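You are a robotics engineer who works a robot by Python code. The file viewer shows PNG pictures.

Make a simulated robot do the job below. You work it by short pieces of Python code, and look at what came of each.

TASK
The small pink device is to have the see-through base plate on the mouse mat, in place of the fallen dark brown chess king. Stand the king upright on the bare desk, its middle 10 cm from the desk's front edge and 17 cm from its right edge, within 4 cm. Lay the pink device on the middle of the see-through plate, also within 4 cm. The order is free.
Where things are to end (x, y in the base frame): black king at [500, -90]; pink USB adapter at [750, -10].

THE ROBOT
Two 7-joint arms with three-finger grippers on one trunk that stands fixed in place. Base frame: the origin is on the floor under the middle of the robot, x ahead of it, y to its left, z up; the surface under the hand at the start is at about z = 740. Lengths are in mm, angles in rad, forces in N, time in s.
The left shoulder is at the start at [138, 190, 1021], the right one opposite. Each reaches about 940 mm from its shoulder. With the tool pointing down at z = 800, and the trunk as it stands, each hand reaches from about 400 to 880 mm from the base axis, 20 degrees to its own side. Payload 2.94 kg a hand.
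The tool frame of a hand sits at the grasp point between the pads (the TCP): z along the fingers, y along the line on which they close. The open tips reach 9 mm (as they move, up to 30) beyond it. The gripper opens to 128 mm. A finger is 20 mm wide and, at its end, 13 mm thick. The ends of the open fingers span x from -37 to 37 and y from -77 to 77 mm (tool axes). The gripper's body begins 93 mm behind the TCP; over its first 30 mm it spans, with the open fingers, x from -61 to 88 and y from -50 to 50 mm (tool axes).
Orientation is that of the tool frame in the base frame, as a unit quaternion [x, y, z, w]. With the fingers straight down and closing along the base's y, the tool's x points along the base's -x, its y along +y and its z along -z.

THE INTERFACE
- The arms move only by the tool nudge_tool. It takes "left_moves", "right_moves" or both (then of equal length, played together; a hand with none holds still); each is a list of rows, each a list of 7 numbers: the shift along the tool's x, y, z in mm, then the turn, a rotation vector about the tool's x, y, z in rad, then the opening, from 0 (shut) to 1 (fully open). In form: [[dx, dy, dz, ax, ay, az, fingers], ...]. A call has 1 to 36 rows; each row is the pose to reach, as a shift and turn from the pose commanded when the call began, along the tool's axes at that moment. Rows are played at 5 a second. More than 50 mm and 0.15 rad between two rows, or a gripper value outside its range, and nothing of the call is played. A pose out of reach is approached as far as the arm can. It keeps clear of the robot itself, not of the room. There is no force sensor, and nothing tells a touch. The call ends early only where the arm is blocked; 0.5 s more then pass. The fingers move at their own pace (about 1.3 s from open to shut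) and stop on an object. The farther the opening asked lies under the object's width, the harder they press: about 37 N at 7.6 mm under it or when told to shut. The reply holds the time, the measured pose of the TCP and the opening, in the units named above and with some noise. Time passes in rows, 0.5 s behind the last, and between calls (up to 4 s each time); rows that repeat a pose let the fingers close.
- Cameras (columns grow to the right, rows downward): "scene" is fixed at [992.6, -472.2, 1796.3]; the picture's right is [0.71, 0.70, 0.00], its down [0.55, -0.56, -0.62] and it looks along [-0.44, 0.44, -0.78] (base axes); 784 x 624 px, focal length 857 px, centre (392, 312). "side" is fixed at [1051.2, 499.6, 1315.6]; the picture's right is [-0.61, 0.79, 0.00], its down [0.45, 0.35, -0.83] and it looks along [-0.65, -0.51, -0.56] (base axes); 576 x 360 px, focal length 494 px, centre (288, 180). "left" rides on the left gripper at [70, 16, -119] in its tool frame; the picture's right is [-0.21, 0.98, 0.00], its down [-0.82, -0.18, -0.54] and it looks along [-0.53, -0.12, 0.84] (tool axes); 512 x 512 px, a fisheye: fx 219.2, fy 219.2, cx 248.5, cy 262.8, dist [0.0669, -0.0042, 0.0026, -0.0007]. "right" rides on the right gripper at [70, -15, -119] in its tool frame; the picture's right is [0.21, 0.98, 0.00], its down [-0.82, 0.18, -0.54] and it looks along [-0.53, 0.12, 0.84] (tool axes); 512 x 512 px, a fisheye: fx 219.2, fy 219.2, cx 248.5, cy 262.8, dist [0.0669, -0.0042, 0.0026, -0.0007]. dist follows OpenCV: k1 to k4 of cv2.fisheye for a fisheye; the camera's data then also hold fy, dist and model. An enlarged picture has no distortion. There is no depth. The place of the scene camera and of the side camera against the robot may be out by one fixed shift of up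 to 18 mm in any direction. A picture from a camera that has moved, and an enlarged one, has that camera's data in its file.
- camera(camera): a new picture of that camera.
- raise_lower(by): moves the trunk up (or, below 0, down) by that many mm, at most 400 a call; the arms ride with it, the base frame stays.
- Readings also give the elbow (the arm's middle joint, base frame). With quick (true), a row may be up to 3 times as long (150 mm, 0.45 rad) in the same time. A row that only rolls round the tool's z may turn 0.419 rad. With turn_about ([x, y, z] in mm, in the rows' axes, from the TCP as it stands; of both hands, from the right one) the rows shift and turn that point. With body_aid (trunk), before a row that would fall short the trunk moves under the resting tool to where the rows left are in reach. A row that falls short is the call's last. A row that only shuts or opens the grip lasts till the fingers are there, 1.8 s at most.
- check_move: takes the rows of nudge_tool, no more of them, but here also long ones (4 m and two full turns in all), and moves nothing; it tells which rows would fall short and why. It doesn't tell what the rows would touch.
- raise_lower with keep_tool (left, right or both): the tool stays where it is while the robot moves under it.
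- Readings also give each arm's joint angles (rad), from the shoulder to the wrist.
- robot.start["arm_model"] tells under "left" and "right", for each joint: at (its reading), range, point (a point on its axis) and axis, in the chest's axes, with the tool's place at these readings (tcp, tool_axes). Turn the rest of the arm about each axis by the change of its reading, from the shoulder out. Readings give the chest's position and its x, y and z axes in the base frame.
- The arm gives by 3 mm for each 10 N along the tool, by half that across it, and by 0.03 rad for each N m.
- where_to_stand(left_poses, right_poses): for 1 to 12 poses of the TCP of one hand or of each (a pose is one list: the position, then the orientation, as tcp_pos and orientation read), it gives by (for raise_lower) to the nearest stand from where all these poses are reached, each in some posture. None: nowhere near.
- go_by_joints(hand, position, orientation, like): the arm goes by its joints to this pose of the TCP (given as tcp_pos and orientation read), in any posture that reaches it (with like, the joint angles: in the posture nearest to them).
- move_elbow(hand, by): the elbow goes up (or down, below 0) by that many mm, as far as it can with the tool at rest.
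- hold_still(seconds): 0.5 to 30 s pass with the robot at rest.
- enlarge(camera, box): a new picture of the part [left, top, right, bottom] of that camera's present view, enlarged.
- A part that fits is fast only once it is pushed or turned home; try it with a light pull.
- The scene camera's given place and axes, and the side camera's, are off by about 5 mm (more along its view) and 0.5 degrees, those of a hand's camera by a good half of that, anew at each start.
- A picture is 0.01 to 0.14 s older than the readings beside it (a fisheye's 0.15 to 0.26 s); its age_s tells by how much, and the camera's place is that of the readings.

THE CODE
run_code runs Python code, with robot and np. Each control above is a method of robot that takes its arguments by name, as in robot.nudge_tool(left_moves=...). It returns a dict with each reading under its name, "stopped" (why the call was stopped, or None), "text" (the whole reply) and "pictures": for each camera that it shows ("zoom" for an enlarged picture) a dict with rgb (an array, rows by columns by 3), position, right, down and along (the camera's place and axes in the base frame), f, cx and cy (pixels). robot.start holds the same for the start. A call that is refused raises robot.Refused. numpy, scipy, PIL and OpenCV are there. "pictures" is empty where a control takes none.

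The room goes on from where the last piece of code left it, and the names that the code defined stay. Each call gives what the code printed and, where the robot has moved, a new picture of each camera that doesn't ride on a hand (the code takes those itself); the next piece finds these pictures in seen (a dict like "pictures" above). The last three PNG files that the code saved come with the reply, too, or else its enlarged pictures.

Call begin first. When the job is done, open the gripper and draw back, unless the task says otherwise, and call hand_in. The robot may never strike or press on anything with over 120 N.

Request:
begin()

```text
The code runs in /workdir/runs/start0.
t: 0.0
left_tcp_pos: [518.7, 226.3, 978.3]
left_orientation: [0.0, 1.0, 0.0, 0.001]
left_finger_gap: 127.8
left_joint angles: [1.894, 1.464, -0.613, 2.009, -1.255, 2.011, -2.042]
left_elbow: [357.2, 483.3, 1064.9]
right_tcp_pos: [589.8, -228.7, 1011.5]
right_orientation: [0.001, 1.0, 0.0, -0.001]
right_finger_gap: 128.2
right_joint angles: [2.157, 1.389, -0.89, 1.721, -1.319, 2.011, -2.22]
right_elbow: [383.2, -448.1, 1099.8]
trunk travel left (down, up): [-225.0, 322.0]
chest position: [90.4, 0.6, 1025.6]
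chest axes: [[0.7846, -0.0002, -0.62], [0.0002, 1.0, 0.0], [0.62, -0.0001, 0.7846]]
at 0 s; pictures: scene, side
```

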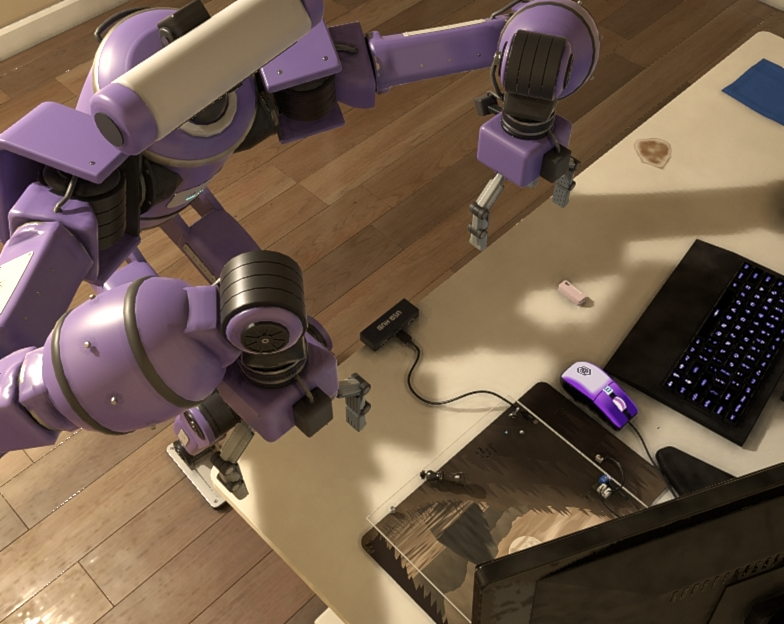

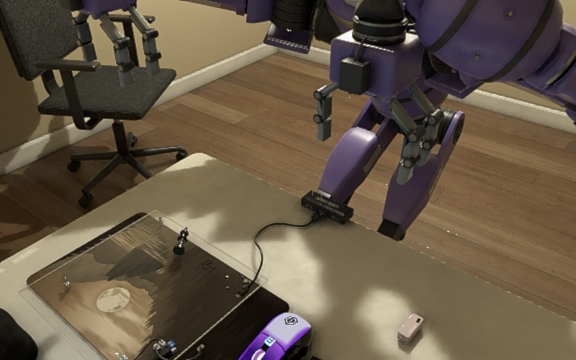

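```python
import numpy as np, cv2
from PIL import Image
print(robot.start.keys())
print(robot.start['arm_model'])
z1=robot.enlarge(camera='scene',box=[340,370,680,624])
print(z1['text'])
z2=robot.enlarge(camera='scene',box=[400,440,500,520])
z3=robot.enlarge(camera='side',box=[140,200,240,280])
```

```text
dict_keys(['stopped', 'text', 't', 'left_tcp_pos', 'left_orientation', 'left_finger_gap', 'left_joint angles', 'left_elbow', 'right_tcp_pos', 'right_orientation', 'right_finger_gap', 'right_joint angles', 'right_elbow', 'trunk travel left (down, up)', 'chest position', 'chest axes', 'pictures', 'arm_model'])
{'left': {'at': [1.89386, 1.46416, -0.61244, 2.00922, -1.25454, 2.00992, -2.04256], 'range': [[-1.15192, 2.96706], [-0.40143, 2.56563], [-2.56563, 2.56563], [0.03491, 2.51327], [-2.86234, 2.86234], [-2.00713, 2.00713], [-3.00197, 3.00197]], 'point': [[20.0, 125.6, 0.0], [40.5, 190.2, 27.1], [81.4, 281.9, 69.9], [184.5, 480.6, 195.7], [204.6, 411.1, 281.2], [218.1, 227.0, 415.8], [252.2, 227.0, 372.7]], 'axis': [[0.0, -0.9553, -0.2955], [-0.3175, -0.2802, 0.9059], [-0.375, -0.8403, -0.3914], [0.8952, -0.2186, -0.3885], [-0.0589, 0.8059, -0.5891], [0.6983, 0.455, 0.5526], [-0.6207, 0.0003, 0.7841]], 'slides': [False, False, False, False, False, False, False], 'tcp': [365.8, 226.9, 229.2], 'tool_axes': [[-0.7841, -0.0006, -0.6207], [-0.0003, 1.0, -0.0006], [0.6207, -0.0003, -0.7841]]}, 'right': {'at': [2.1574, 1.38998, -0.89082, 1.72142, -1.31912, 2.00992, -2.21954], 'range': [[-1.15192, 2.96706], [-0.40143, 2.56563], [-2.56563, 2.56563], [0.03491, 2.51327], [-2.86234, 2.86234], [-2.00713, 2.00713], [-3.00197, 3.00197]], 'point': [[20.0, -125.6, 0.0], [38.0, -188.7, 32.0], [80.0, -272.9, 87.3], [185.3, -450.4, 240.1], [216.1, -393.9, 331.8], [254.0, -229.4, 485.8], [288.1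, -229.4, 442.6]], 'axis': [[0.0, -0.9553, 0.2955], [0.5535, -0.2461, -0.7957], [0.3852, -0.7714, 0.5066], [-0.8947, -0.1776, 0.4099], [0.1659, 0.7199, 0.6739], [-0.6245, 0.6056, -0.4932], [0.6202, 0.0008, -0.7844]], 'slides': [False, False, False, False, False, False, False], 'tcp': [401.6, -229.2, 299.1], 'tool_axes': [[-0.7844, 0.0017, -0.6202], [0.0008, 1.0, 0.0017], [0.6202, 0.0008, -0.7844]]}}
2.31 times; it has an f, cx and cy of its own
at 0 s; pictures: 002_zoom.png, 003_zoom.png, 004_zoom.png
```

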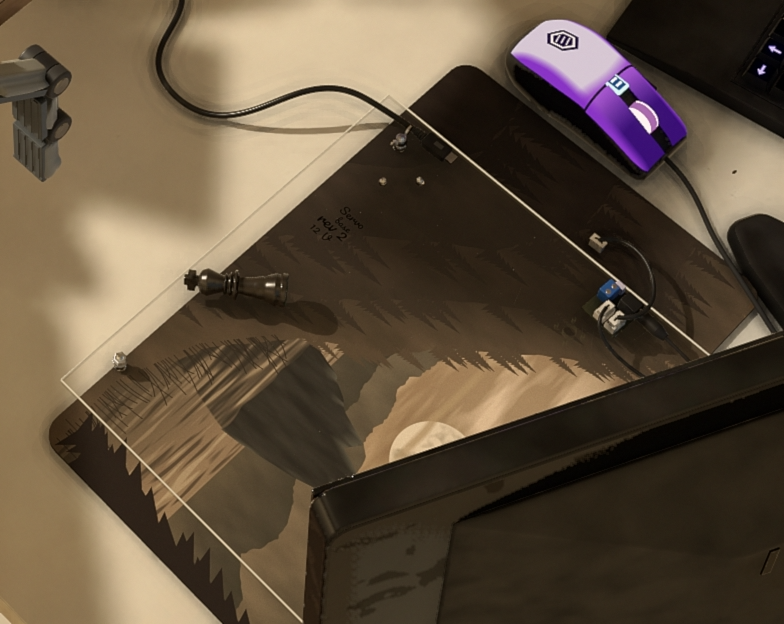

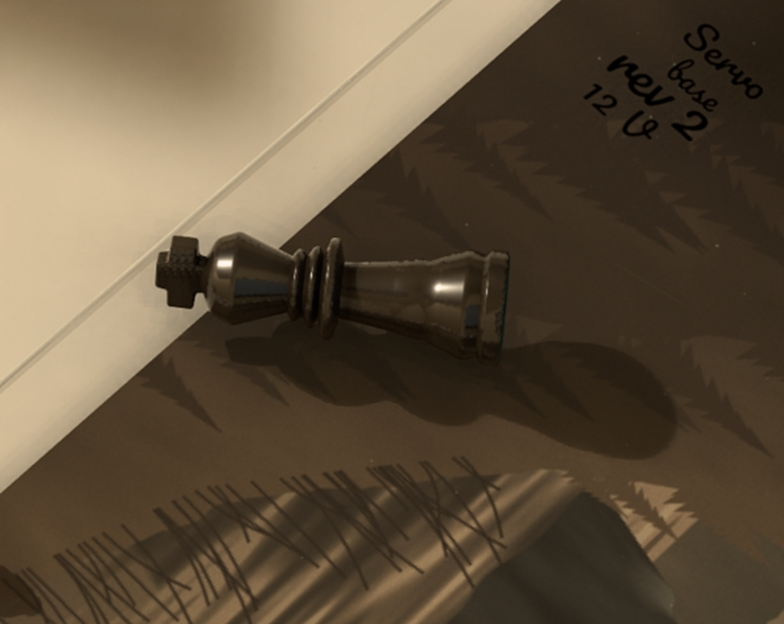

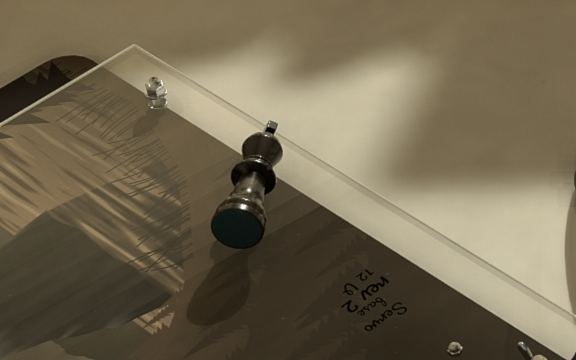

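```python
from scipy.spatial.transform import Rotation as R
def ray(p,u,v):
    if 'dist' in p and p.get('dist') is not None and len(p['dist']):
        K=np.array([[p['f'],0,p['cx']],[0,p.get('fy',p['f']),p['cy']],[0,0,1.]])
        x,y=cv2.fisheye.undistortPoints(np.array([[[u,v]]],float),K,np.array(p['dist'],float)).ravel()
    else:
        x=(u-p['cx'])/p['f']; y=(v-p['cy'])/p['f']
    d=np.array(p['right'])*x+np.array(p['down'])*y+np.array(p['along'])
    return np.array(p['position'],float),d/np.linalg.norm(d)
def atz(p,u,v,z):
    o,d=ray(p,u,v); return o+d*(z-o[2])/d[2]
def tri(*obs):
    A=np.zeros((3,3));b=np.zeros(3);rs=[]
    for p,u,v in obs:
        o,d=ray(p,u,v);M=np.eye(3)-np.outer(d,d);A+=M;b+=M@o;rs.append((o,d))
    X=np.linalg.solve(A,b)
    return X.round(1),[round(float(np.linalg.norm(np.cross(X-o,d))),1) for o,d in rs]
def proj(p,X):
    X=np.array(X,float)-np.array(p['position'])
    c=np.array([X@np.array(p['right']),X@np.array(p['down']),X@np.array(p['along'])])
    if 'dist' in p and p.get('dist') is not None and len(p['dist']):
        K=np.array([[p['f'],0,p['cx']],[0,p.get('fy',p['f']),p['cy']],[0,0,1.]])
        return cv2.fisheye.projectPoints(c.reshape(1,1,3),np.zeros(3),np.zeros(3),K,np.array(p['dist'],float))[0].ravel()
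    return np.array([p['cx']+p['f']*c[0]/c[2],p['cy']+p['f']*c[1]/c[2]])
def save(p,name):
    Image.fromarray(np.array(p['rgb']).astype(np.uint8)).save(name)
P2=z2['pictures']['zoom'];P3=z3['pictures']['zoom'];P1=z1['pictures']['zoom']
print({k:v for k,v in P2.items() if k!='rgb'})
print('king top',tri((P2,160,270),(P3,272,124)))
print('king base',tri((P2,505,308),(P3,237,228)))
print('plate corner',tri((P1,62,380),(P3,135,45)))
S0=robot.start['pictures']
print('pink',tri((S0['scene'],572,292),(S0['side'],411,328)))
print('desk corner',tri((S0['scene'],213,478),(S0['side'],195,153)))
l=robot.camera(camera='left');r=robot.camera(camera='right')
print({k:v for k,v in l['pictures']['left'].items() if k!='rgb'})
save(l['pictures']['left'],'l.png');save(r['pictures']['right'],'r.png')
```

```text
{'position': array([ 992.6, -472.2, 1796.3]), 'right': array([0.7121, 0.7021, 0.    ]), 'down': array([ 0.5509, -0.5588, -0.6199]), 'along': array([-0.4352,  0.4414, -0.7847]), 'f': 6686.3, 'cx': -60.4, 'cy': -998.4, 'age_s': 0.022}
king top (array([632.8, -55.6, 752.6]), [4.4, 4.4])
king base (array([681.5, -20.2, 753.9]), [3.4, 3.4])
plate corner (array([ 624.5, -148.1,  743.7]), [3.3, 3.3])
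pink (array([581. , 353.5, 742.9]), [3.4, 3.4])
desk corner (array([ 428.8, -251.8,  735.7]), [4.1, 4.1])
{'position': array([ 449.4,  242.2, 1099.1]), 'right': array([ 2.154e-01,  9.765e-01, -5.000e-04]), 'down': array([ 0.8213, -0.1808,  0.5411]), 'along': array([ 0.5284, -0.117 , -0.8409]), 'f': 219.2, 'cx': 248.5, 'cy': 262.8, 'fy': 219.2, 'dist': array([ 0.0669, -0.0042,  0.0026, -0.0007]), 'model': 'fisheye', 'age_s': 0.176}
at 0 s; pictures: l.png, r.png
```

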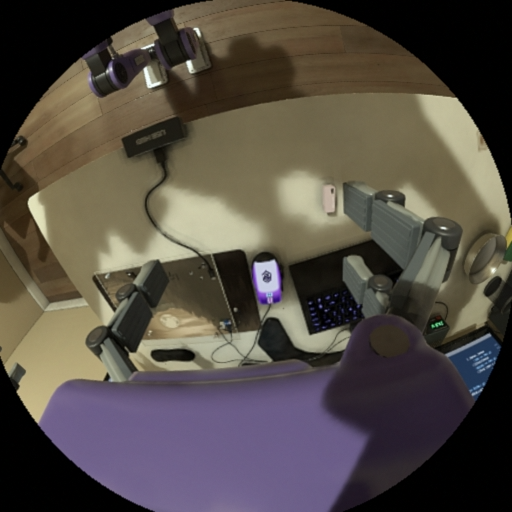

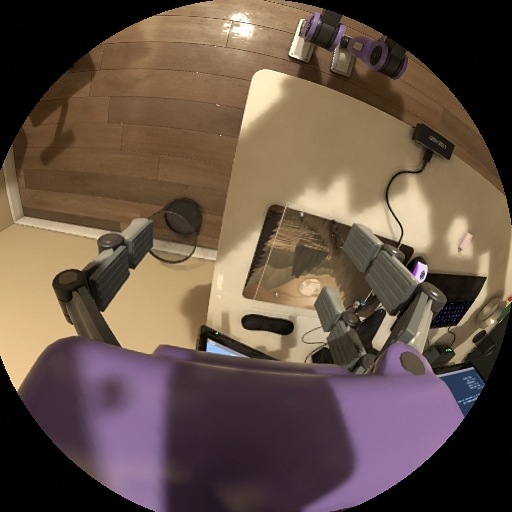

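```python
a=robot.enlarge(camera='right',box=[230,170,410,350])['pictures']['zoom']
b=robot.enlarge(camera='left',box=[300,170,360,230])['pictures']['zoom']
c=robot.enlarge(camera='left',box=[80,220,290,400])['pictures']['zoom']
```

```text
at 0 s; pictures: 007_zoom.png, 008_zoom.png, 009_zoom.png
```

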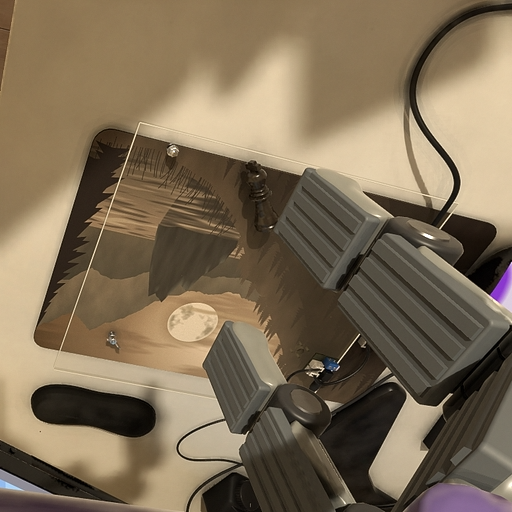

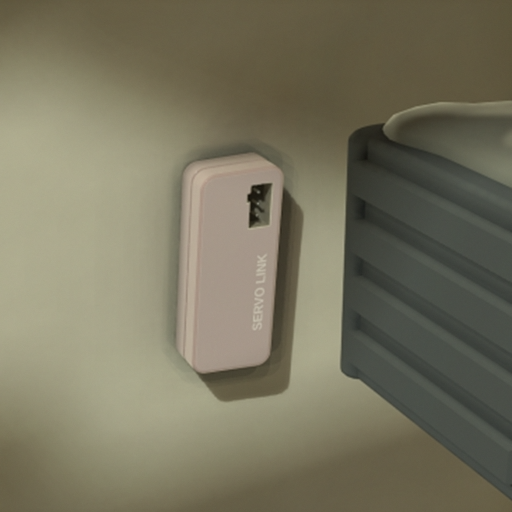

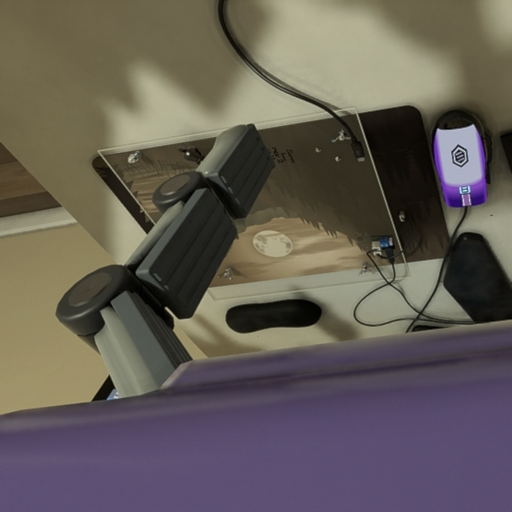

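```python
d=robot.enlarge(camera='scene',box=[540,265,610,321])['pictures']['zoom']
e=robot.enlarge(camera='side',box=[370,303,450,353])['pictures']['zoom']
f=robot.enlarge(camera='side',box=[0,170,304,360])['pictures']['zoom']
```

```text
at 0 s; pictures: 010_zoom.png, 011_zoom.png, 012_zoom.png
```

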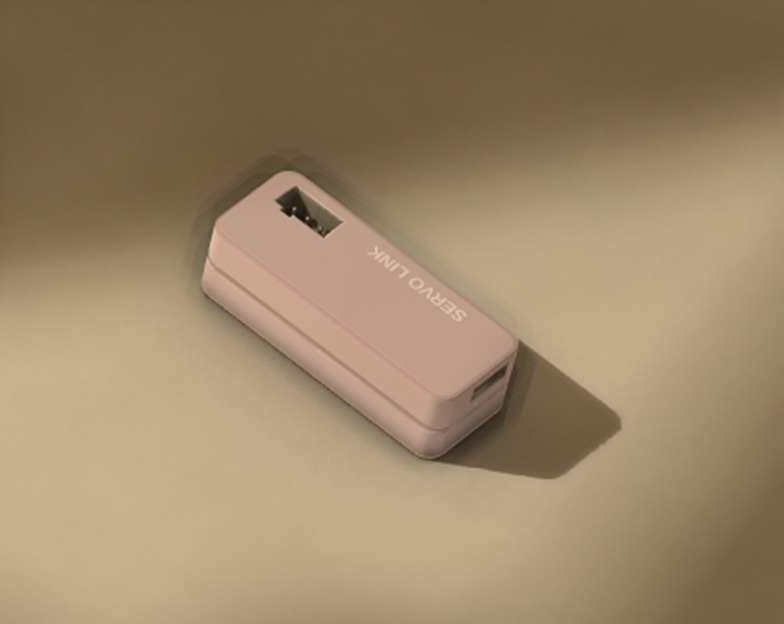

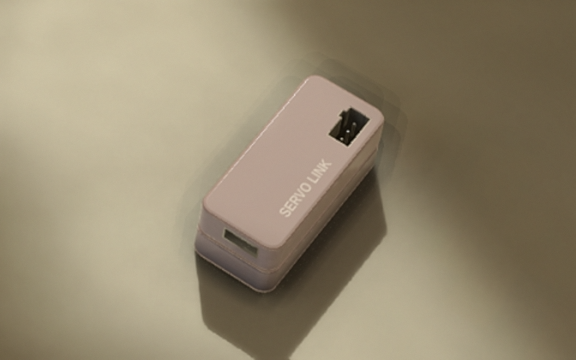

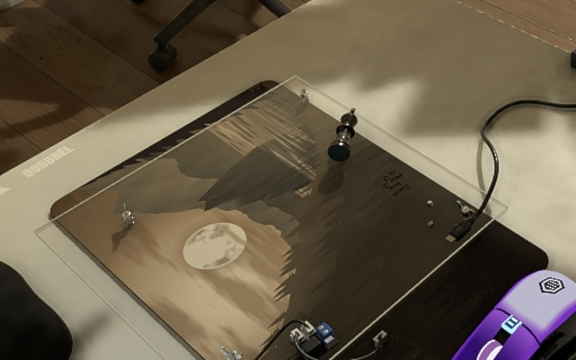

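```python
print('FR hand',tri((a,140,123),(c,98,151)),'fixed',tri((f,297,76),(P1,62,380)))
print('FL',tri((c,356,107),(P1,390,96),(f,509,208)),tri((P1,390,96),(f,509,208)))
print('BR',tri((a,55,366),(c,212,298)),tri((a,55,366),(f,35,233)))
print('moon',tri((a,192,322),(c,272,243)),tri((a,192,322),(f,215,246)))
print('screw',tri((a,173,150),(c,135,156)),tri((P1,120,358),(f,305,94)))
print('king top',tri((a,252,162),(P2,160,270)),tri((a,252,162),(P3,272,124)))
print('socket',tri((d,309,211),(e,349,126)),tri((b,260,205),(d,309,211)),tri((b,260,205),(e,349,126)))
for z in (750,755,760):
  print(z,[atz(b,*uv,z).round(1) for uv in [(203,173),(283,166),(270,365),(195,374)]])
  print(z,[atz(d,*uv,z).round(1) for uv in [(210,228),(288,165),(523,342),(440,404)]])
  print(z,[atz(e,*uv,z).round(1) for uv in [(312,71),(388,113),(276,252),(199,206)]])
print(atz(c,407,277,750))
```

```text
FR hand (array([ 618.2, -151.1,  752.1]), [0.4, 0.4]) fixed (array([ 623.8, -147.7,  742.7]), [3.7, 3.7])
FL (array([632.5, 131.5, 741.9]), [2.5, 4.7, 4.1]) (array([633.4, 133. , 742.3]), [4.2, 4.2])
BR (array([ 876.6, -158.7,  752.2]), [0.3, 0.3]) (array([ 886.1, -155.8,  741.5]), [0.9, 0.9])
moon (array([799. , -37. , 742.9]), [0.1, 0.1]) (array([802.8, -33. , 736.2]), [1.0, 1.0])
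screw (array([ 633.5, -118.7,  750.1]), [0.4, 0.4]) (array([ 639.4, -116. ,  745.9]), [3.2, 3.2])
king top (array([632.3, -50.5, 739.5]), [1.7, 1.7]) (array([628.2, -55.5, 753.3]), [0.1, 0.1])
socket (array([567.8, 357.5, 749. ]), [3.7, 3.7]) (array([565.9, 365.2, 735.3]), [0.2, 0.2]) (array([562.1, 359.2, 748.5]), [1.4, 1.4])
750 [array([551.3, 347.7, 750. ]), array([553.6, 364.9, 750. ]), array([599.1, 362.4, 750. ]), array([597.6, 345.1, 750. ])]
750 [array([563.7, 341.3, 750. ]), array([564.4, 358.6, 750. ]), array([608.3, 355.7, 750. ]), array([606.8, 338.3, 750. ])]
750 [array([555.8, 346.4, 750. ]), array([556.3, 363.1, 750. ]), array([600.7, 360.7, 750. ]), array([600. , 343.9, 750. ])]
755 [array([549.9, 346.2, 755. ]), array([552.1, 363.2, 755. ]), array([597. , 360.7, 755. ]), array([595.4, 343.6, 755. ])]
755 [array([565.7, 337.4, 755. ]), array([566.4, 354.7, 755. ]), array([610.1, 351.7, 755. ]), array([608.6, 334.4, 755. ])]
755 [array([560.2, 347.7, 755. ]), array([560.7, 364.3, 755. ]), array([604.6, 361.9, 755. ]), array([604. , 345.3, 755. ])]
760 [array([548.4, 344.7, 760. ]), array([550.6, 361.4, 760. ]), array([594.8, 359. , 760. ]), array([593.3, 342.1, 760. ])]
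760 [array([567.8, 333.6, 760. ]), array([568.5, 350.7, 760. ]), array([612. , 347.7, 760. ]), array([610.4, 330.5, 760. ])]
760 [array([564.6, 349.1, 760. ]), array([565.1, 365.5, 760. ]), array([608.6, 363.1, 760. ]), array([607.9, 346.7, 760. ])]
[893.22975897 118.34414656 750.        ]
at 0 s; pictures: none, as the robot has not moved
```

```python
g0=robot.enlarge(camera='side',box=[290,60,470,200])['pictures']['zoom']
s=robot.nudge_tool(left_moves=[[0,0,0,0,0,0,0.14]],right_moves=[[0,0,0,0,0,0,0.14]])
print(s['text'])
g1=robot.enlarge(camera='side',box=[290,60,470,200])['pictures']['zoom']
g2=robot.enlarge(camera='scene',box=[450,130,610,270])['pictures']['zoom']
r=robot.camera(camera='right')['pictures']['right']
g3=robot.enlarge(camera='right',box=[150,170,380,400])['pictures']['zoom']
```

```text
t: 1.6
left_tcp_pos: [518.8, 226.2, 978.3]
left_orientation: [0.0, 1.0, 0.0, 0.001]
left_finger_gap: 18.1
left_joint angles: [1.894, 1.464, -0.613, 2.009, -1.255, 2.009, -2.042]
left_elbow: [357.2, 483.3, 1064.9]
right_tcp_pos: [589.9, -228.5, 1011.4]
right_orientation: [0.001, 1.0, 0.0, -0.001]
right_finger_gap: 18.4
right_joint angles: [2.157, 1.389, -0.89, 1.721, -1.319, 2.009, -2.22]
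right_elbow: [383.2, -448.1, 1099.8]
left joints allow a turn about the tool's z of: [0.873, -5.061]
right joints allow a turn about the tool's z of: [5.236, -0.698]
trunk travel left (down, up): [-225.0, 322.0]
chest position: [90.4, 0.6, 1025.6]
chest axes: [[0.7846, 0.0, -0.62], [0.0, 1.0, 0.0], [0.62, 0.0, 0.7846]]
at 2 s; pictures: scene, side, 015_zoom.png, 016_zoom.png, 018_zoom.png
```

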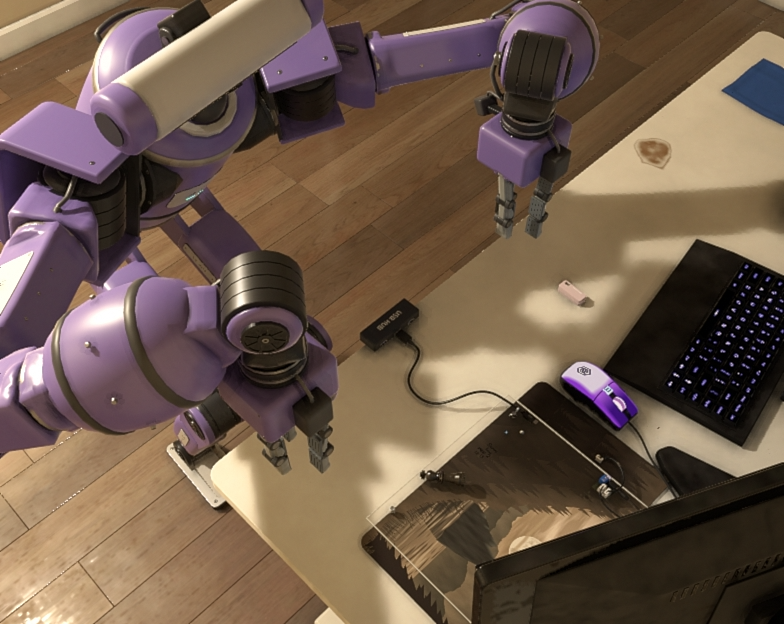

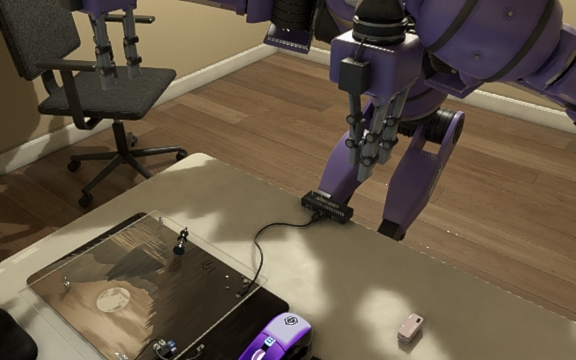

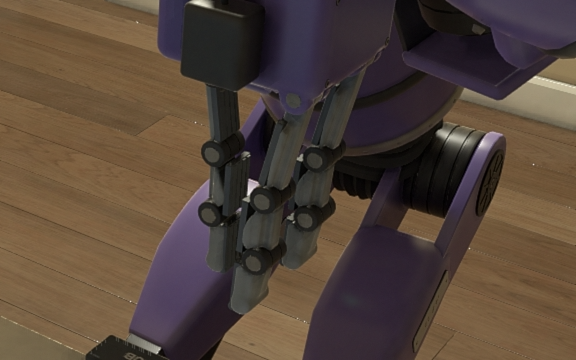

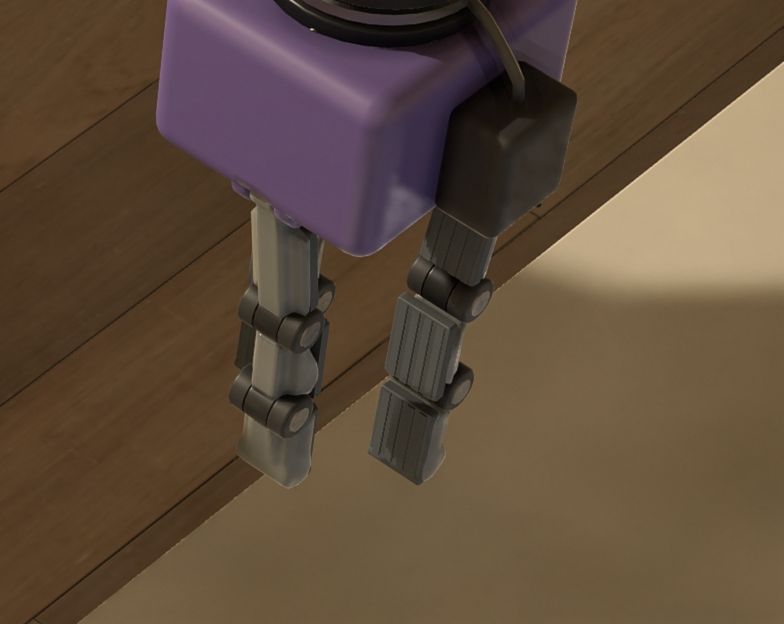

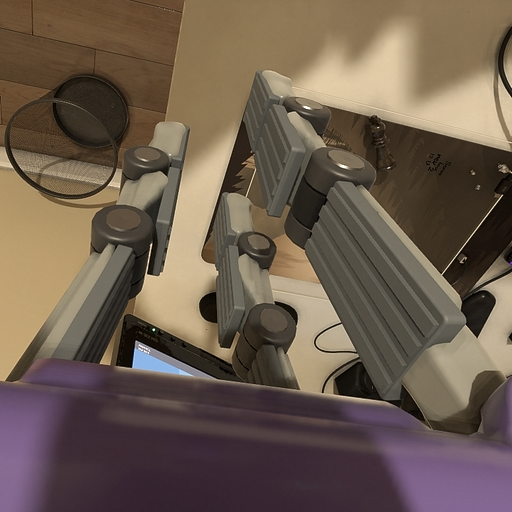

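```python
def pose(s,h):
    return np.array(s[h+'_tcp_pos'],float),R.from_quat(s[h+'_orientation'])
def totool(s,h,X):
    p,r=pose(s,h); return r.inv().apply(np.array(X)-p).round(1)
def rayplane_tool(s,h,pic,u,v,axis,val):
    p,r=pose(s,h);o,d=ray(pic,u,v);o=r.inv().apply(o-p);d=r.inv().apply(d)
    return (o+d*(val-o[axis])/d[axis]).round(1)
st=robot.start
print('open near finger',[rayplane_tool(st,'right',a,u,v,1,64.1) for u,v in [(305,170),(274,228),(331,290),(376,222)]])
print('open far finger',[rayplane_tool(st,'right',a,u,v,1,64.1) for u,v in [(223,323),(203,364),(236,433),(262,392)]])
print('gap18 g2: +y far finger',[rayplane_tool(s,'left',g2,u,v,1,9) for u,v in [(369,450),(418,483),(434,418),(385,388)]])
s2=robot.nudge_tool(right_moves=[[0,0,0,0,0,0,0.45]],left_moves=[[0,0,0,0,0,0,0.0]])
print(s2['right_finger_gap'],s2['left_finger_gap'])
h1=robot.enlarge(camera='right',box=[150,170,380,400])['pictures']['zoom']
h2=robot.enlarge(camera='scene',box=[470,160,580,250])['pictures']['zoom']
h3=robot.enlarge(camera='side',box=[310,90,450,190])['pictures']['zoom']
```

```text
open near finger [array([34.1, 64.1, 10.9]), array([15.5, 64.1, 11.1]), array([ 17.3,  64.1, -22.2]), array([ 35.9,  64.1, -22.5])]
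open far finger [array([-21.5,  64.1,  11.5]), array([-39.6,  64.1,  10.6]), array([-36.1,  64.1, -21.5]), array([-18.7,  64.1, -21.3])]
gap18 g2: +y far finger [array([-31.6,   9. ,  33.8]), array([-50.8,   9. ,  34.2]), array([-52.1,   9. ,   5.1]), array([-33.4,   9. ,   5.6])]
57.8 0.1
at 7 s; pictures: scene, side, 021_zoom.png, 022_zoom.png, 023_zoom.png
```

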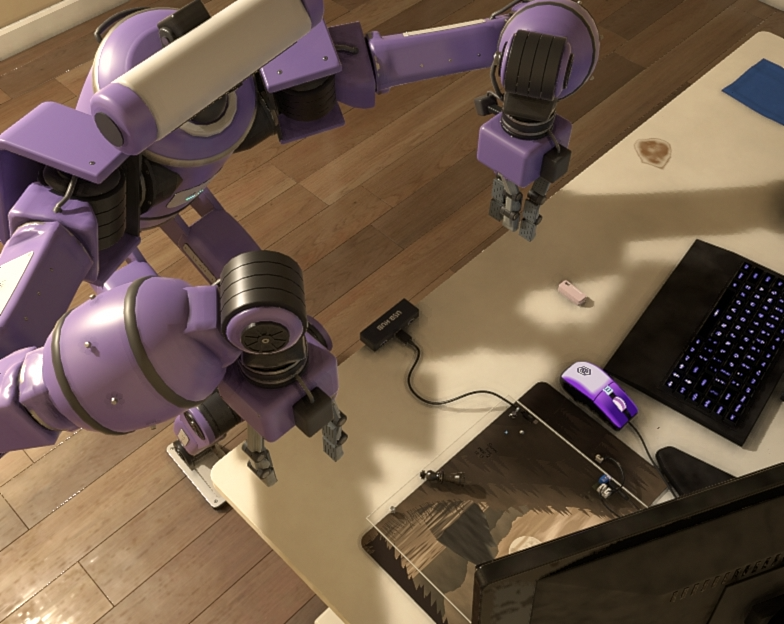

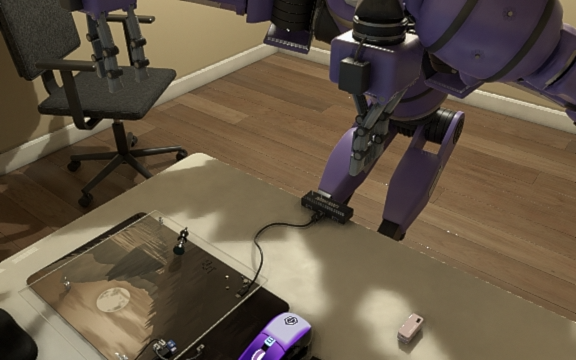

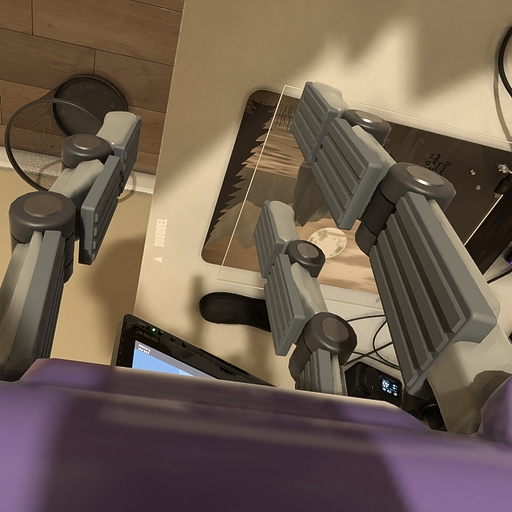

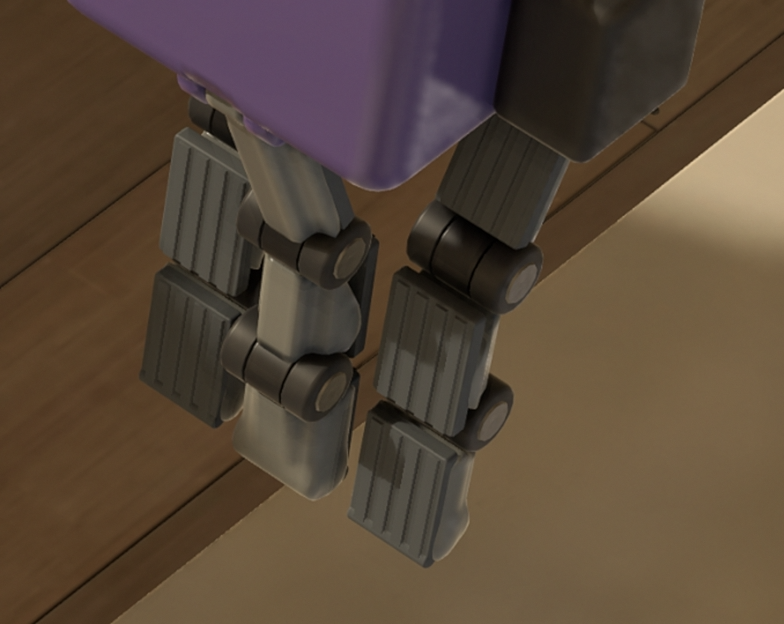

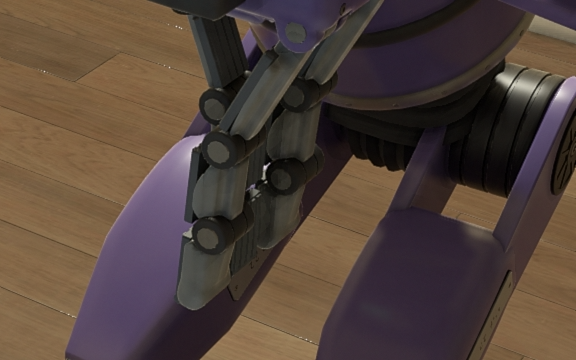

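```python
print('58',[rayplane_tool(s2,'right',h1,u,v,1,28.9) for u,v in [(307,84),(292,125),(265,203),(254,236)]])
print('58 x',rayplane_tool(s2,'right',h1,307,84,0,36.5),rayplane_tool(s2,'right',h1,141,119,0,10),rayplane_tool(s2,'right',h1,265,203,0,-17.5))
print('18 x',rayplane_tool(s,'right',g3,257,72,0,36.5),rayplane_tool(s,'right',g3,189,125,0,10),rayplane_tool(s,'right',g3,220,195,0,-17.5))
print('128 x',rayplane_tool(st,'right',a,305,170,0,36.5),rayplane_tool(st,'right',a,223,323,0,-17.5))
print('0 scene',[rayplane_tool(s2,'left',h2,u,v,1,0) for u,v in [(140,378),(216,427),(349,516),(427,567)]])
Lp=l['pictures']['left']
print('front edge L',[atz(Lp,u,v,740).round() for u,v in [(60,178),(200,116),(300,97),(400,93)]])
print('front edge R',[atz(r,u,v,740).round() for u,v in [(300,78),(350,94),(400,118),(480,170)]])
print('right edge R',[atz(r,u,v,740).round() for u,v in [(249,95),(232,170),(216,260),(209,320)]])
print('monitor corner', tri((r,203,326),(S0['scene'],478,565)))
print('hub',atz(Lp,155,137,750))
```

```text
58 [array([33.8, 28.9, 31.6]), array([16.5, 28.9, 32.5]), array([-22. ,  28.9,  32.1]), array([-40.9,  28.9,  31.2])]
58 x [36.5 25.5 20.4] [ 10.  -30.1  22.9] [-17.5  26.7  24.7]
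18 x [36.5  7.4 21.4] [ 10.  -11.9  26.5] [-17.5   6.7  24.3]
128 x [36.5 58.7  2.3] [-17.5  60.6   5.9]
0 scene [array([25.5,  0. , 35.9]), array([ 5.6,  0. , 35.7]), array([-28.6,   0. ,  36.1]), array([-48.3,   0. ,  36. ])]
front edge L [array([ 405., -123.,  740.]), array([403., 178., 740.]), array([406., 330., 740.]), array([408., 503., 740.])]
front edge R [array([ 407., -185.,  740.]), array([404., -97., 740.]), array([404.,  10., 740.]), array([400., 281., 740.])]
right edge R [array([ 456., -257.,  740.]), array([ 585., -259.,  740.]), array([ 773., -259.,  740.]), array([ 962., -254.,  740.])]
monitor corner (array([ 800.1, -210.9,  923. ]), [50.7, 50.7])
hub [412.78172364 102.61269601 750.        ]
at 7 s; pictures: none, as the robot has not moved
```

```python
from scipy.spatial.transform import Slerp
cur=dict(s2)
cmd={h:pose(s2,h) for h in ('left','right')}
grip={'left':0.0,'right':0.45}
def rows_to(h,way,step=30,astep=0.1,g=None,start=None):
    p0,r0=start or cmd[h]
    rows=[];pa,ra=p0,r0
    gg=grip[h] if g is None else g
    for pb,rb in way:
        pb=np.array(pb,float)
        n=int(max(1,np.ceil(np.linalg.norm(pb-pa)/step),np.ceil((ra.inv()*rb).magnitude()/astep)))
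        rv=(ra.inv()*rb).as_rotvec()
        for i in range(1,n+1):
            t=i/n;p=pa+(pb-pa)*t;r_=ra*R.from_rotvec(rv*t)
            rows.append([float(x) for x in list(r0.inv().apply(p-p0))+list((r0.inv()*r_).as_rotvec())+[gg]])
        pa,ra=pb,rb
    return rows
def go(h,way,step=30,astep=0.1,g=None,hold=0,verbose=True,**kw):
    global cur
    rows=rows_to(h,way,step,astep,g)
    rows+= [rows[-1]]*hold
    assert len(rows)<=36,len(rows)
    s=robot.nudge_tool(**{h+'_moves':rows},**kw)
    cur=s
    if g is not None: grip[h]=g
    p,r_=pose(s,h)
    pt,rt=np.array(way[-1][0],float),way[-1][1]
    err=p-pt;ea=(rt.inv()*r_).as_rotvec()
    if s['stopped'] or np.linalg.norm(err)>8:
        print('STOP/short',s['stopped'],s['text']);cmd[h]=(p,r_)
    else: cmd[h]=(pt,rt)
    if verbose: print(h,'pos',p,'err',err.round(1),'aerr',ea.round(3),'gap',s[h+'_finger_gap'],'q',s[h+'_joint angles'],'elbow',s[h+'_elbow'])
    return s
Rdown=R.from_quat([0,1,0,0])
def Rz(d): return R.from_euler('z',d,degrees=True)
def Rxz(x,z):
    z=np.array(z,float);z/=np.linalg.norm(z);x=np.array(x,float);x-=z*(x@z);x/=np.linalg.norm(x)
    return R.from_matrix(np.c_[x,np.cross(z,x),z])
Rpick=Rz(36)*Rdown
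Rplace=Rxz([0,0,1],[1,0,0])
def P7(p,r_): return [float(x) for x in list(p)+list(r_.as_quat())]
print(robot.where_to_stand(right_poses=[P7([652,-40,780],Rpick)])['text'])
print(robot.where_to_stand(right_poses=[P7([476,-90,780],Rplace)])['text'])
print(robot.where_to_stand(right_poses=[P7([652,-40,780],Rpick),P7([476,-90,780],Rplace),P7([476,-90,880],Rplace)])['text'])
print(robot.where_to_stand(left_poses=[P7([575,353,770],Rdown),P7([750,-10,780],Rdown)])['text'])
way=[([640,-50,900],Rpick),([652,-40,780],Rpick),([640,-50,900],Rpick),([560,-120,900],Rz(90)*Rdown),([540,-120,900],Rz(180)*Rdown),([476,-90,880],Rplace),([476,-90,780],Rplace)]
rows=rows_to('right',way,step=100,astep=0.3)
print(len(rows))
print(robot.check_move(right_moves=rows)['text'])
```

```text
by: 0.0
by: 0.0
by: 100.0
by: -100.0
24
right hand would fall short: row 9, 10, 11, 12, 13, 14, 15, 16, 17, 20, 21, 22, 23, 24 (row 9: joint 7 at its end (1 is at the shoulder); short by 4.0 mm and 0.035 rad; another posture of the arm reaches the last pose; with body_aid the robot looks for a place from which the rows are in reach)
at 10 s; pictures: scene, side
```

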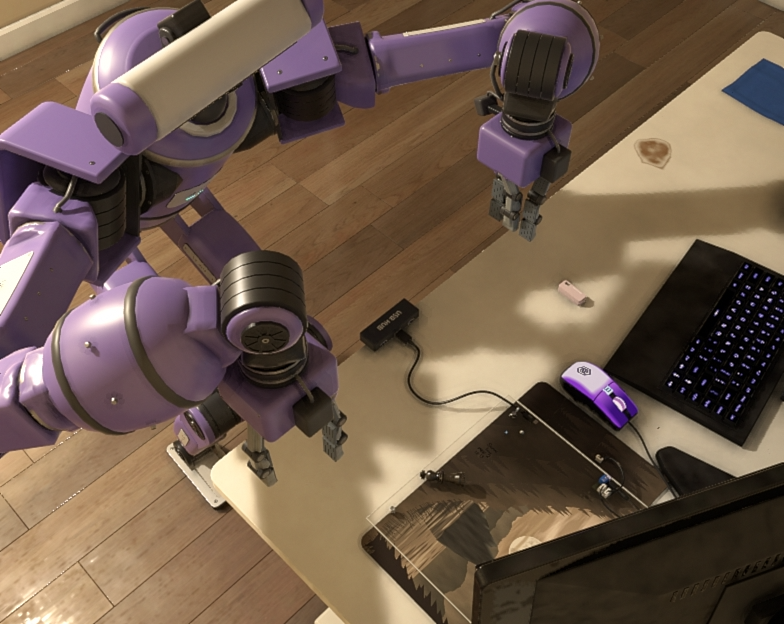

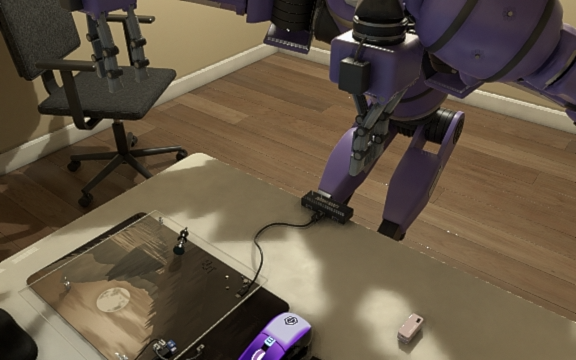

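```python
way=[([640,-50,900],Rpick),([652,-40,780],Rpick),([640,-50,900],Rpick),([600,-120,900],Rz(-70)*Rdown),([580,-120,900],Rz(-180)*Rdown),([476,-90,850],Rplace),([476,-90,780],Rplace)]
rows=rows_to('right',way,step=100,astep=0.3)
print(len(rows))
print(robot.check_move(right_moves=rows)['text'])
from scipy.optimize import least_squares
def fk(h,q,s=None):
    s=s or cur
    m=robot.start['arm_model'][h]
    Rm=np.eye(3);t=np.zeros(3);pts=[]
    for i in range(7):
        pt=np.array(m['point'][i]);ax=np.array(m['axis'][i]);ax=ax/np.linalg.norm(ax)
        pts.append(Rm@pt+t)
        Ri=R.from_rotvec(ax*(q[i]-m['at'][i])).as_matrix()
        t=Rm@(pt-Ri@pt)+t;Rm=Rm@Ri
    C=np.array(s['chest axes']).T;c0=np.array(s['chest position'])
    return C@(Rm@np.array(m['tcp'])+t)+c0,R.from_matrix(C@Rm@np.array(m['tool_axes']).T),[C@p+c0 for p in pts]
p_,r_,pts=fk('right',cur['right_joint angles']);print(p_,r_.as_quat(),np.round(pts))
def ik(h,p,r_,q0,s=None,w=0.5):
    m=robot.start['arm_model'][h];lo,hi=np.array(m['range']).T
    def fun(q):
        pp,rr,_=fk(h,q,s);return np.r_[pp-p,200*(r_.inv()*rr).as_rotvec(),w*(q-q0)]
    o=least_squares(fun,np.clip(q0,lo+1e-3,hi-1e-3),bounds=(lo,hi));return o.x,np.linalg.norm(o.fun[:6])
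rng=np.random.default_rng(0)
lo,hi=np.array(robot.start['arm_model']['right']['range']).T
for i in range(14):
    q,e_=ik('right',np.array([476,-90,780.]),Rplace,rng.uniform(lo,hi))
    if e_<3: print(q.round(2),round(e_,1),fk('right',q)[2][3].round(),fk('right',q)[2][5].round())
```

```text
28
right hand would fall short: row 24, 25, 26, 27, 28 (row 24: joint 4 at its end (1 is at the shoulder); short by 13.0 mm and 0.209 rad; another posture of the arm reaches the last pose; with body_aid the robot looks for a place from which the rows are in reach)
[ 591.16346809 -228.01944183 1011.28440806] [2.81501537e-04 9.99999243e-01 1.14787021e-03 3.42327374e-04] [[ 106. -125. 1013.]
 [ 140. -188. 1027.]
 [ 207. -272. 1044.]
 [ 385. -450. 1099.]
 [ 466. -393. 1152.]
 [ 591. -229. 1249.]
 [ 591. -228. 1194.]]
[ 0.84  0.89 -1.16  2.51  2.01  1.58  1.38] 0.1 [ 229. -425.  745.] [238. -90. 780.]
[ 0.5   0.67 -0.81  2.5   1.97  1.21  1.21] 0.0 [ 107. -390.  698.] [238. -90. 780.]
[-0.08 -0.4  -0.28  2.47 -2.86  0.24 -0.74] 0.0 [-95. -49. 748.] [238. -90. 780.]
[ 0.14  0.15 -0.46  2.48 -1.07 -0.58 -2.3 ] 0.0 [ -51. -237.  685.] [238. -90. 780.]
[ 0.14  0.15 -0.46  2.48 -1.07 -0.58 -2.3 ] 0.0 [ -51. -237.  685.] [238. -90. 780.]
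[-0.03 -0.27 -0.31  2.47  2.86  0.24 -0.13] 0.0 [-95. -92. 728.] [238. -90. 780.]
[ 0.83  0.88 -1.15  2.51 -1.13 -1.57 -1.76] 0.0 [ 225. -425.  743.] [238. -90. 780.]
[ 0.85  0.89 -1.17  2.51 -1.13 -1.58 -1.76] 0.1 [ 229. -426.  745.] [238. -90. 780.]
at 12 s; pictures: scene, side
```

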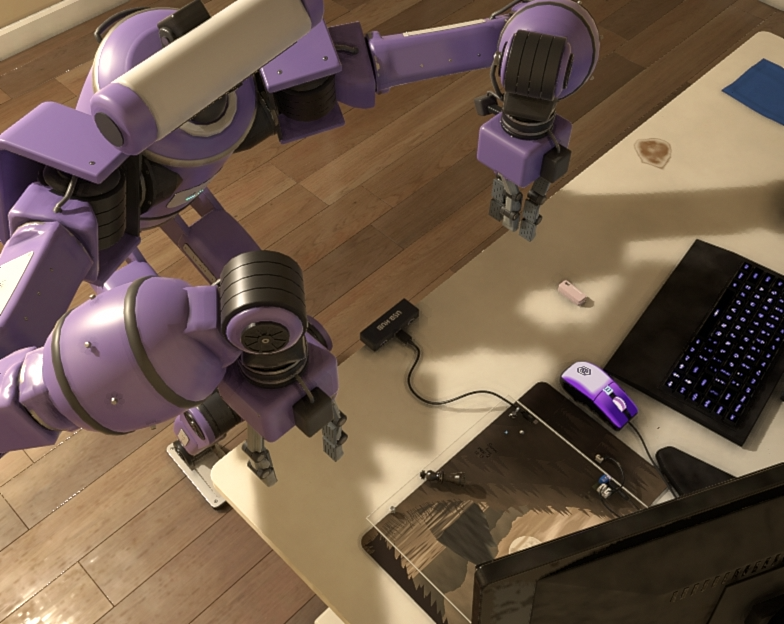

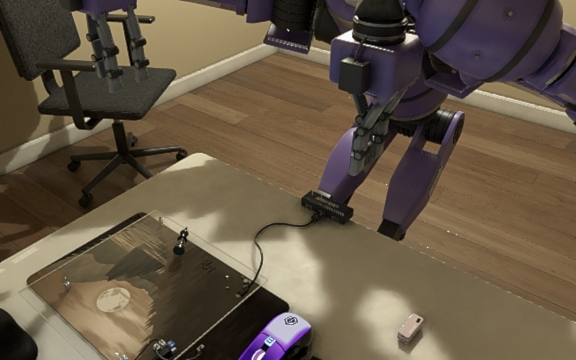

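```python
cur=robot.raise_lower(by=130)
print(cur['text'])
cmd={h:pose(cur,h) for h in ('left','right')}
way=[([640,-50,900],Rpick),([652,-40,780],Rpick),([640,-50,900],Rpick),([600,-120,900],Rz(-70)*Rdown),([580,-120,900],Rz(-180)*Rdown),([476,-90,850],Rplace),([476,-90,780],Rplace)]
rows=rows_to('right',way,step=100,astep=0.3)
print(len(rows))
print(robot.check_move(right_moves=rows)['text'])
```

```text
t: 15.8
left_tcp_pos: [519.3, 227.2, 1107.1]
left_orientation: [0.0, 1.0, 0.0, 0.0]
left_finger_gap: 0.1
left_joint angles: [1.829, 1.401, -0.667, 1.922, -1.293, 2.009, -2.1]
left_elbow: [341.7, 470.8, 1197.2]
right_tcp_pos: [590.2, -229.0, 1139.0]
right_orientation: [0.001, 1.0, 0.0, -0.001]
right_finger_gap: 57.8
right_joint angles: [2.063, 1.316, -0.908, 1.62, -1.356, 2.011, -2.279]
right_elbow: [371.2, -437.2, 1228.5]
trunk travel left (down, up): [-355.0, 192.0]
chest position: [64.9, -0.4, 1147.1]
chest axes: [[0.8497, 0.0, -0.5273], [0.0, 1.0, 0.0], [0.5273, 0.0, 0.8497]]
29
right hand would fall short: row 26, 27, 28, 29 (row 26: joint 3, 4, 5 at its end (1 is at the shoulder); short by 6.0 mm and 0.052 rad; another posture of the arm reaches the last pose; with body_aid the robot looks for a place from which the rows are in reach)
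at 16 s; pictures: scene, side
```

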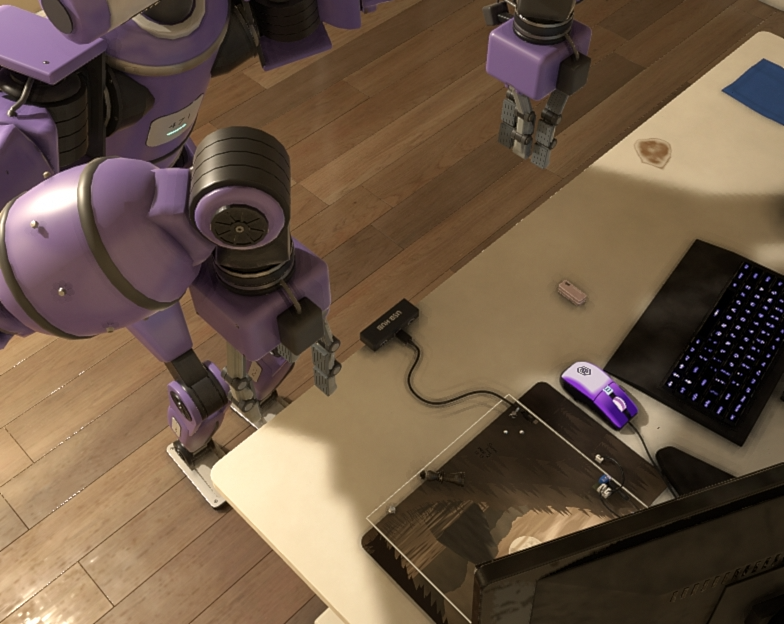

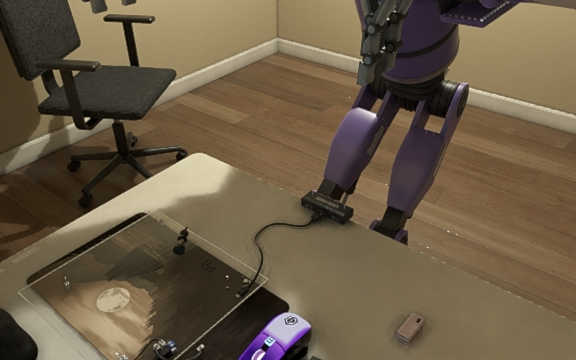

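```python
q0=np.array(cur['right_joint angles'])
qp,e_=ik('right',np.array([640,-50,900.]),Rpick,q0);print('lift',qp.round(2),e_)
qg,e_=ik('right',np.array([652,-40,780.]),Rpick,qp);print('pick',qg.round(2),e_,fk('right',qg)[2][3].round())
for ps in (0,20):
  print('yaw',ps)
  for i in range(12):
    q,e_=ik('right',np.array([476,-90,780.]),Rz(ps)*Rplace,rng.uniform(lo,hi))
    if e_<3: print(q.round(2),round(e_,1),fk('right',q)[2][3].round(),fk('right',q)[2][5].round())
def chk(way,h='right',step=100,astep=0.3):
    rows=rows_to(h,way,step=step,astep=astep);print(len(rows),robot.check_move(**{h+'_moves':rows})['text'])
base=[([640,-50,900],Rpick)]
Rl=Rxz([0,0,1],[0.5,0.866,0])
Rm=Rxz([-1,0,0],[0,1,0])
chk(base+[([520,0,900],Rm),([500,0,900],Rxz([0,0,1],[0,1,0])),([476,-90,850],Rplace),([476,-90,780],Rplace)])
chk(base+[([600,-90,900],Rxz([0,-1,0],[0,0,-1])),([560,-90,860],Rxz([0,-1,0],[1,0,0])),([476,-90,850],Rplace),([476,-90,780],Rplace)])
chk(base+[([600,-90,900],Rxz([0,0,-1],[1,0,0])),([560,-90,860],Rxz([0,1,0],[1,0,0])),([476,-90,850],Rplace),([476,-90,780],Rplace)])
```

```text
lift [ 1.86  0.88 -1.12  1.55 -1.67  1.64 -2.7 ] 0.0008582373484165397
pick [ 1.73  0.77 -1.21  1.41 -1.79  1.47 -2.76] 0.0003149520076944948 [ 448. -306. 1058.]
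yaw 0
[-0.09 -0.4  -0.1   2.09  1.9  -0.18  0.87] 0.0 [-91. -54. 849.] [238. -90. 780.]
[ 0.25  0.47 -0.68  2.11 -1.44 -0.86 -1.59] 0.0 [  16. -343.  806.] [238. -90. 780.]
[ 0.98  0.86 -1.53  2.13  2.03  1.7   1.81] 0.0 [ 267. -409.  887.] [238. -90. 780.]
[ 0.37  0.61 -0.83  2.12  1.77  1.05  1.59] 0.0 [  66. -378.  816.] [238. -90. 780.]
[-0.07 -0.29 -0.16  2.09 -0.64  0.08 -2.82] 0.0 [-95. -91. 836.] [238. -90. 780.]
[ 0.01  0.01 -0.33  2.1   1.41  0.29  1.56] 0.0 [ -82. -191.  810.] [238. -90. 780.]
[-0.06 -0.25 -0.18  2.09 -0.16  0.07  3.  ] 0.0 [ -95. -102.  832.] [238. -90. 780.]
yaw 20
[ 0.04  0.26 -0.25  2.13 -2.01 -0.01 -1.03] 0.0 [ -63. -286.  813.] [ 252. -171.  780.]
[ 0.04  0.26 -0.24  2.13 -2.86 -0.   -0.19] 0.0 [ -64. -284.  812.] [ 252. -171.  780.]
[ 0.04  0.26 -0.24  2.13 -2.86 -0.   -0.19] 0.0 [ -64. -284.  812.] [ 252. -171.  780.]
[ 0.04  0.26 -0.24  2.13  0.23  0.    3.  ] 0.0 [ -64. -284.  812.] [ 252. -171.  780.]
[ 0.03  0.21 -0.21  2.13  1.64 -0.05  1.57] 0.0 [ -69. -269.  811.] [ 252. -171.  780.]
[ 0.71  1.04 -1.23  2.16  1.84  1.1   1.94] 0.0 [ 192. -475.  915.] [ 252. -171.  780.]
[ 0.15  0.57 -0.47  2.13  1.65  0.36  1.75] 0.0 [  -8. -380.  832.] [ 252. -171.  780.]
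[ 0.94  1.08 -1.51  2.16 -1.25 -1.28 -1.14] 0.0 [ 249. -468.  941.] [ 252. -171.  780.]
23 every row is in reach
21 right hand would fall short: row 6, 7, 8, 9, 10, 13, 14, 15, 16, 17, 18, 19, 20, 21 (row 6: joint 7 at its end (1 is at the shoulder); short by 8.0 mm and 0.14 rad; another posture of the arm reaches the last pose; with body_aid the robot looks for a place from which the rows are in reach)
23 right hand would fall short: row 8, 9, 10, 11, 12, 13, 14, 15, 16, 17, 18, 19, 20, 21, 22, 23 (row 8: joint 5 at its end (1 is at the shoulder); short by 3.0 mm and 0.087 rad; another posture of the arm reaches the last pose; with body_aid the robot looks for a place from which the rows are in reach)
at 18 s; pictures: scene, side
```

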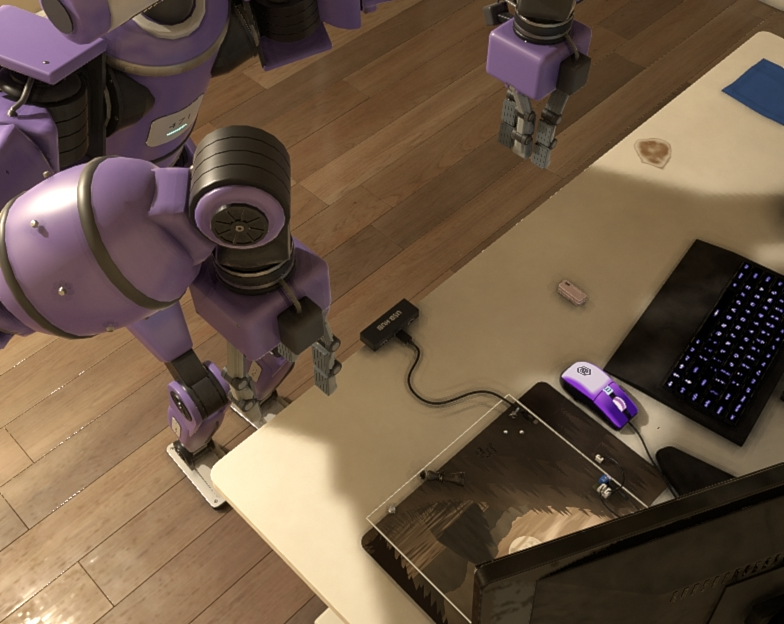

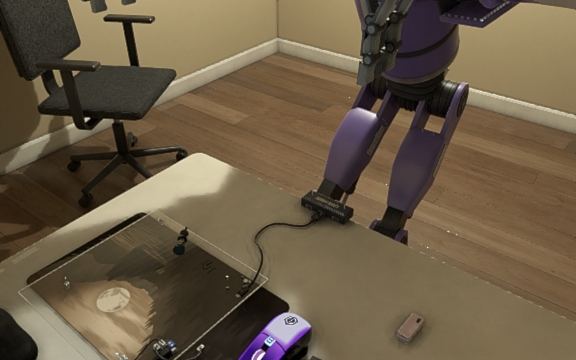

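```python
s=go('right',[([620,-80,1000],Rpick),([652,-40,860],Rpick)],hold=2)
def zoomat(cam,X,half,s=None):
    p=robot.camera(camera=cam)['pictures'][cam]
    u,v=proj(p,X);H,W=p['rgb'].shape[:2]
    hx=half;hy=half*H/W
    u=min(max(u,hx),W-hx);v=min(max(v,hy),H-hy)
    return robot.enlarge(camera=cam,box=[int(u-hx),int(v-hy),int(u+hx),int(v+hy)])['pictures']['zoom']
k1=zoomat('right',[652,-40,760],45)
k1w=zoomat('right',[652,-40,760],130)
```

```text
right pos [652.7 -38.4 863.2] err [0.7 1.6 3.2] aerr [ 0.003 -0.001  0.002] gap 57.8 q [1.911, 0.85, -1.304, 1.468, -1.625, 1.492, -2.724] elbow [456.3, -311.7, 1127.3]
at 24 s; pictures: scene, side, 042_zoom.png, 044_zoom.png
```

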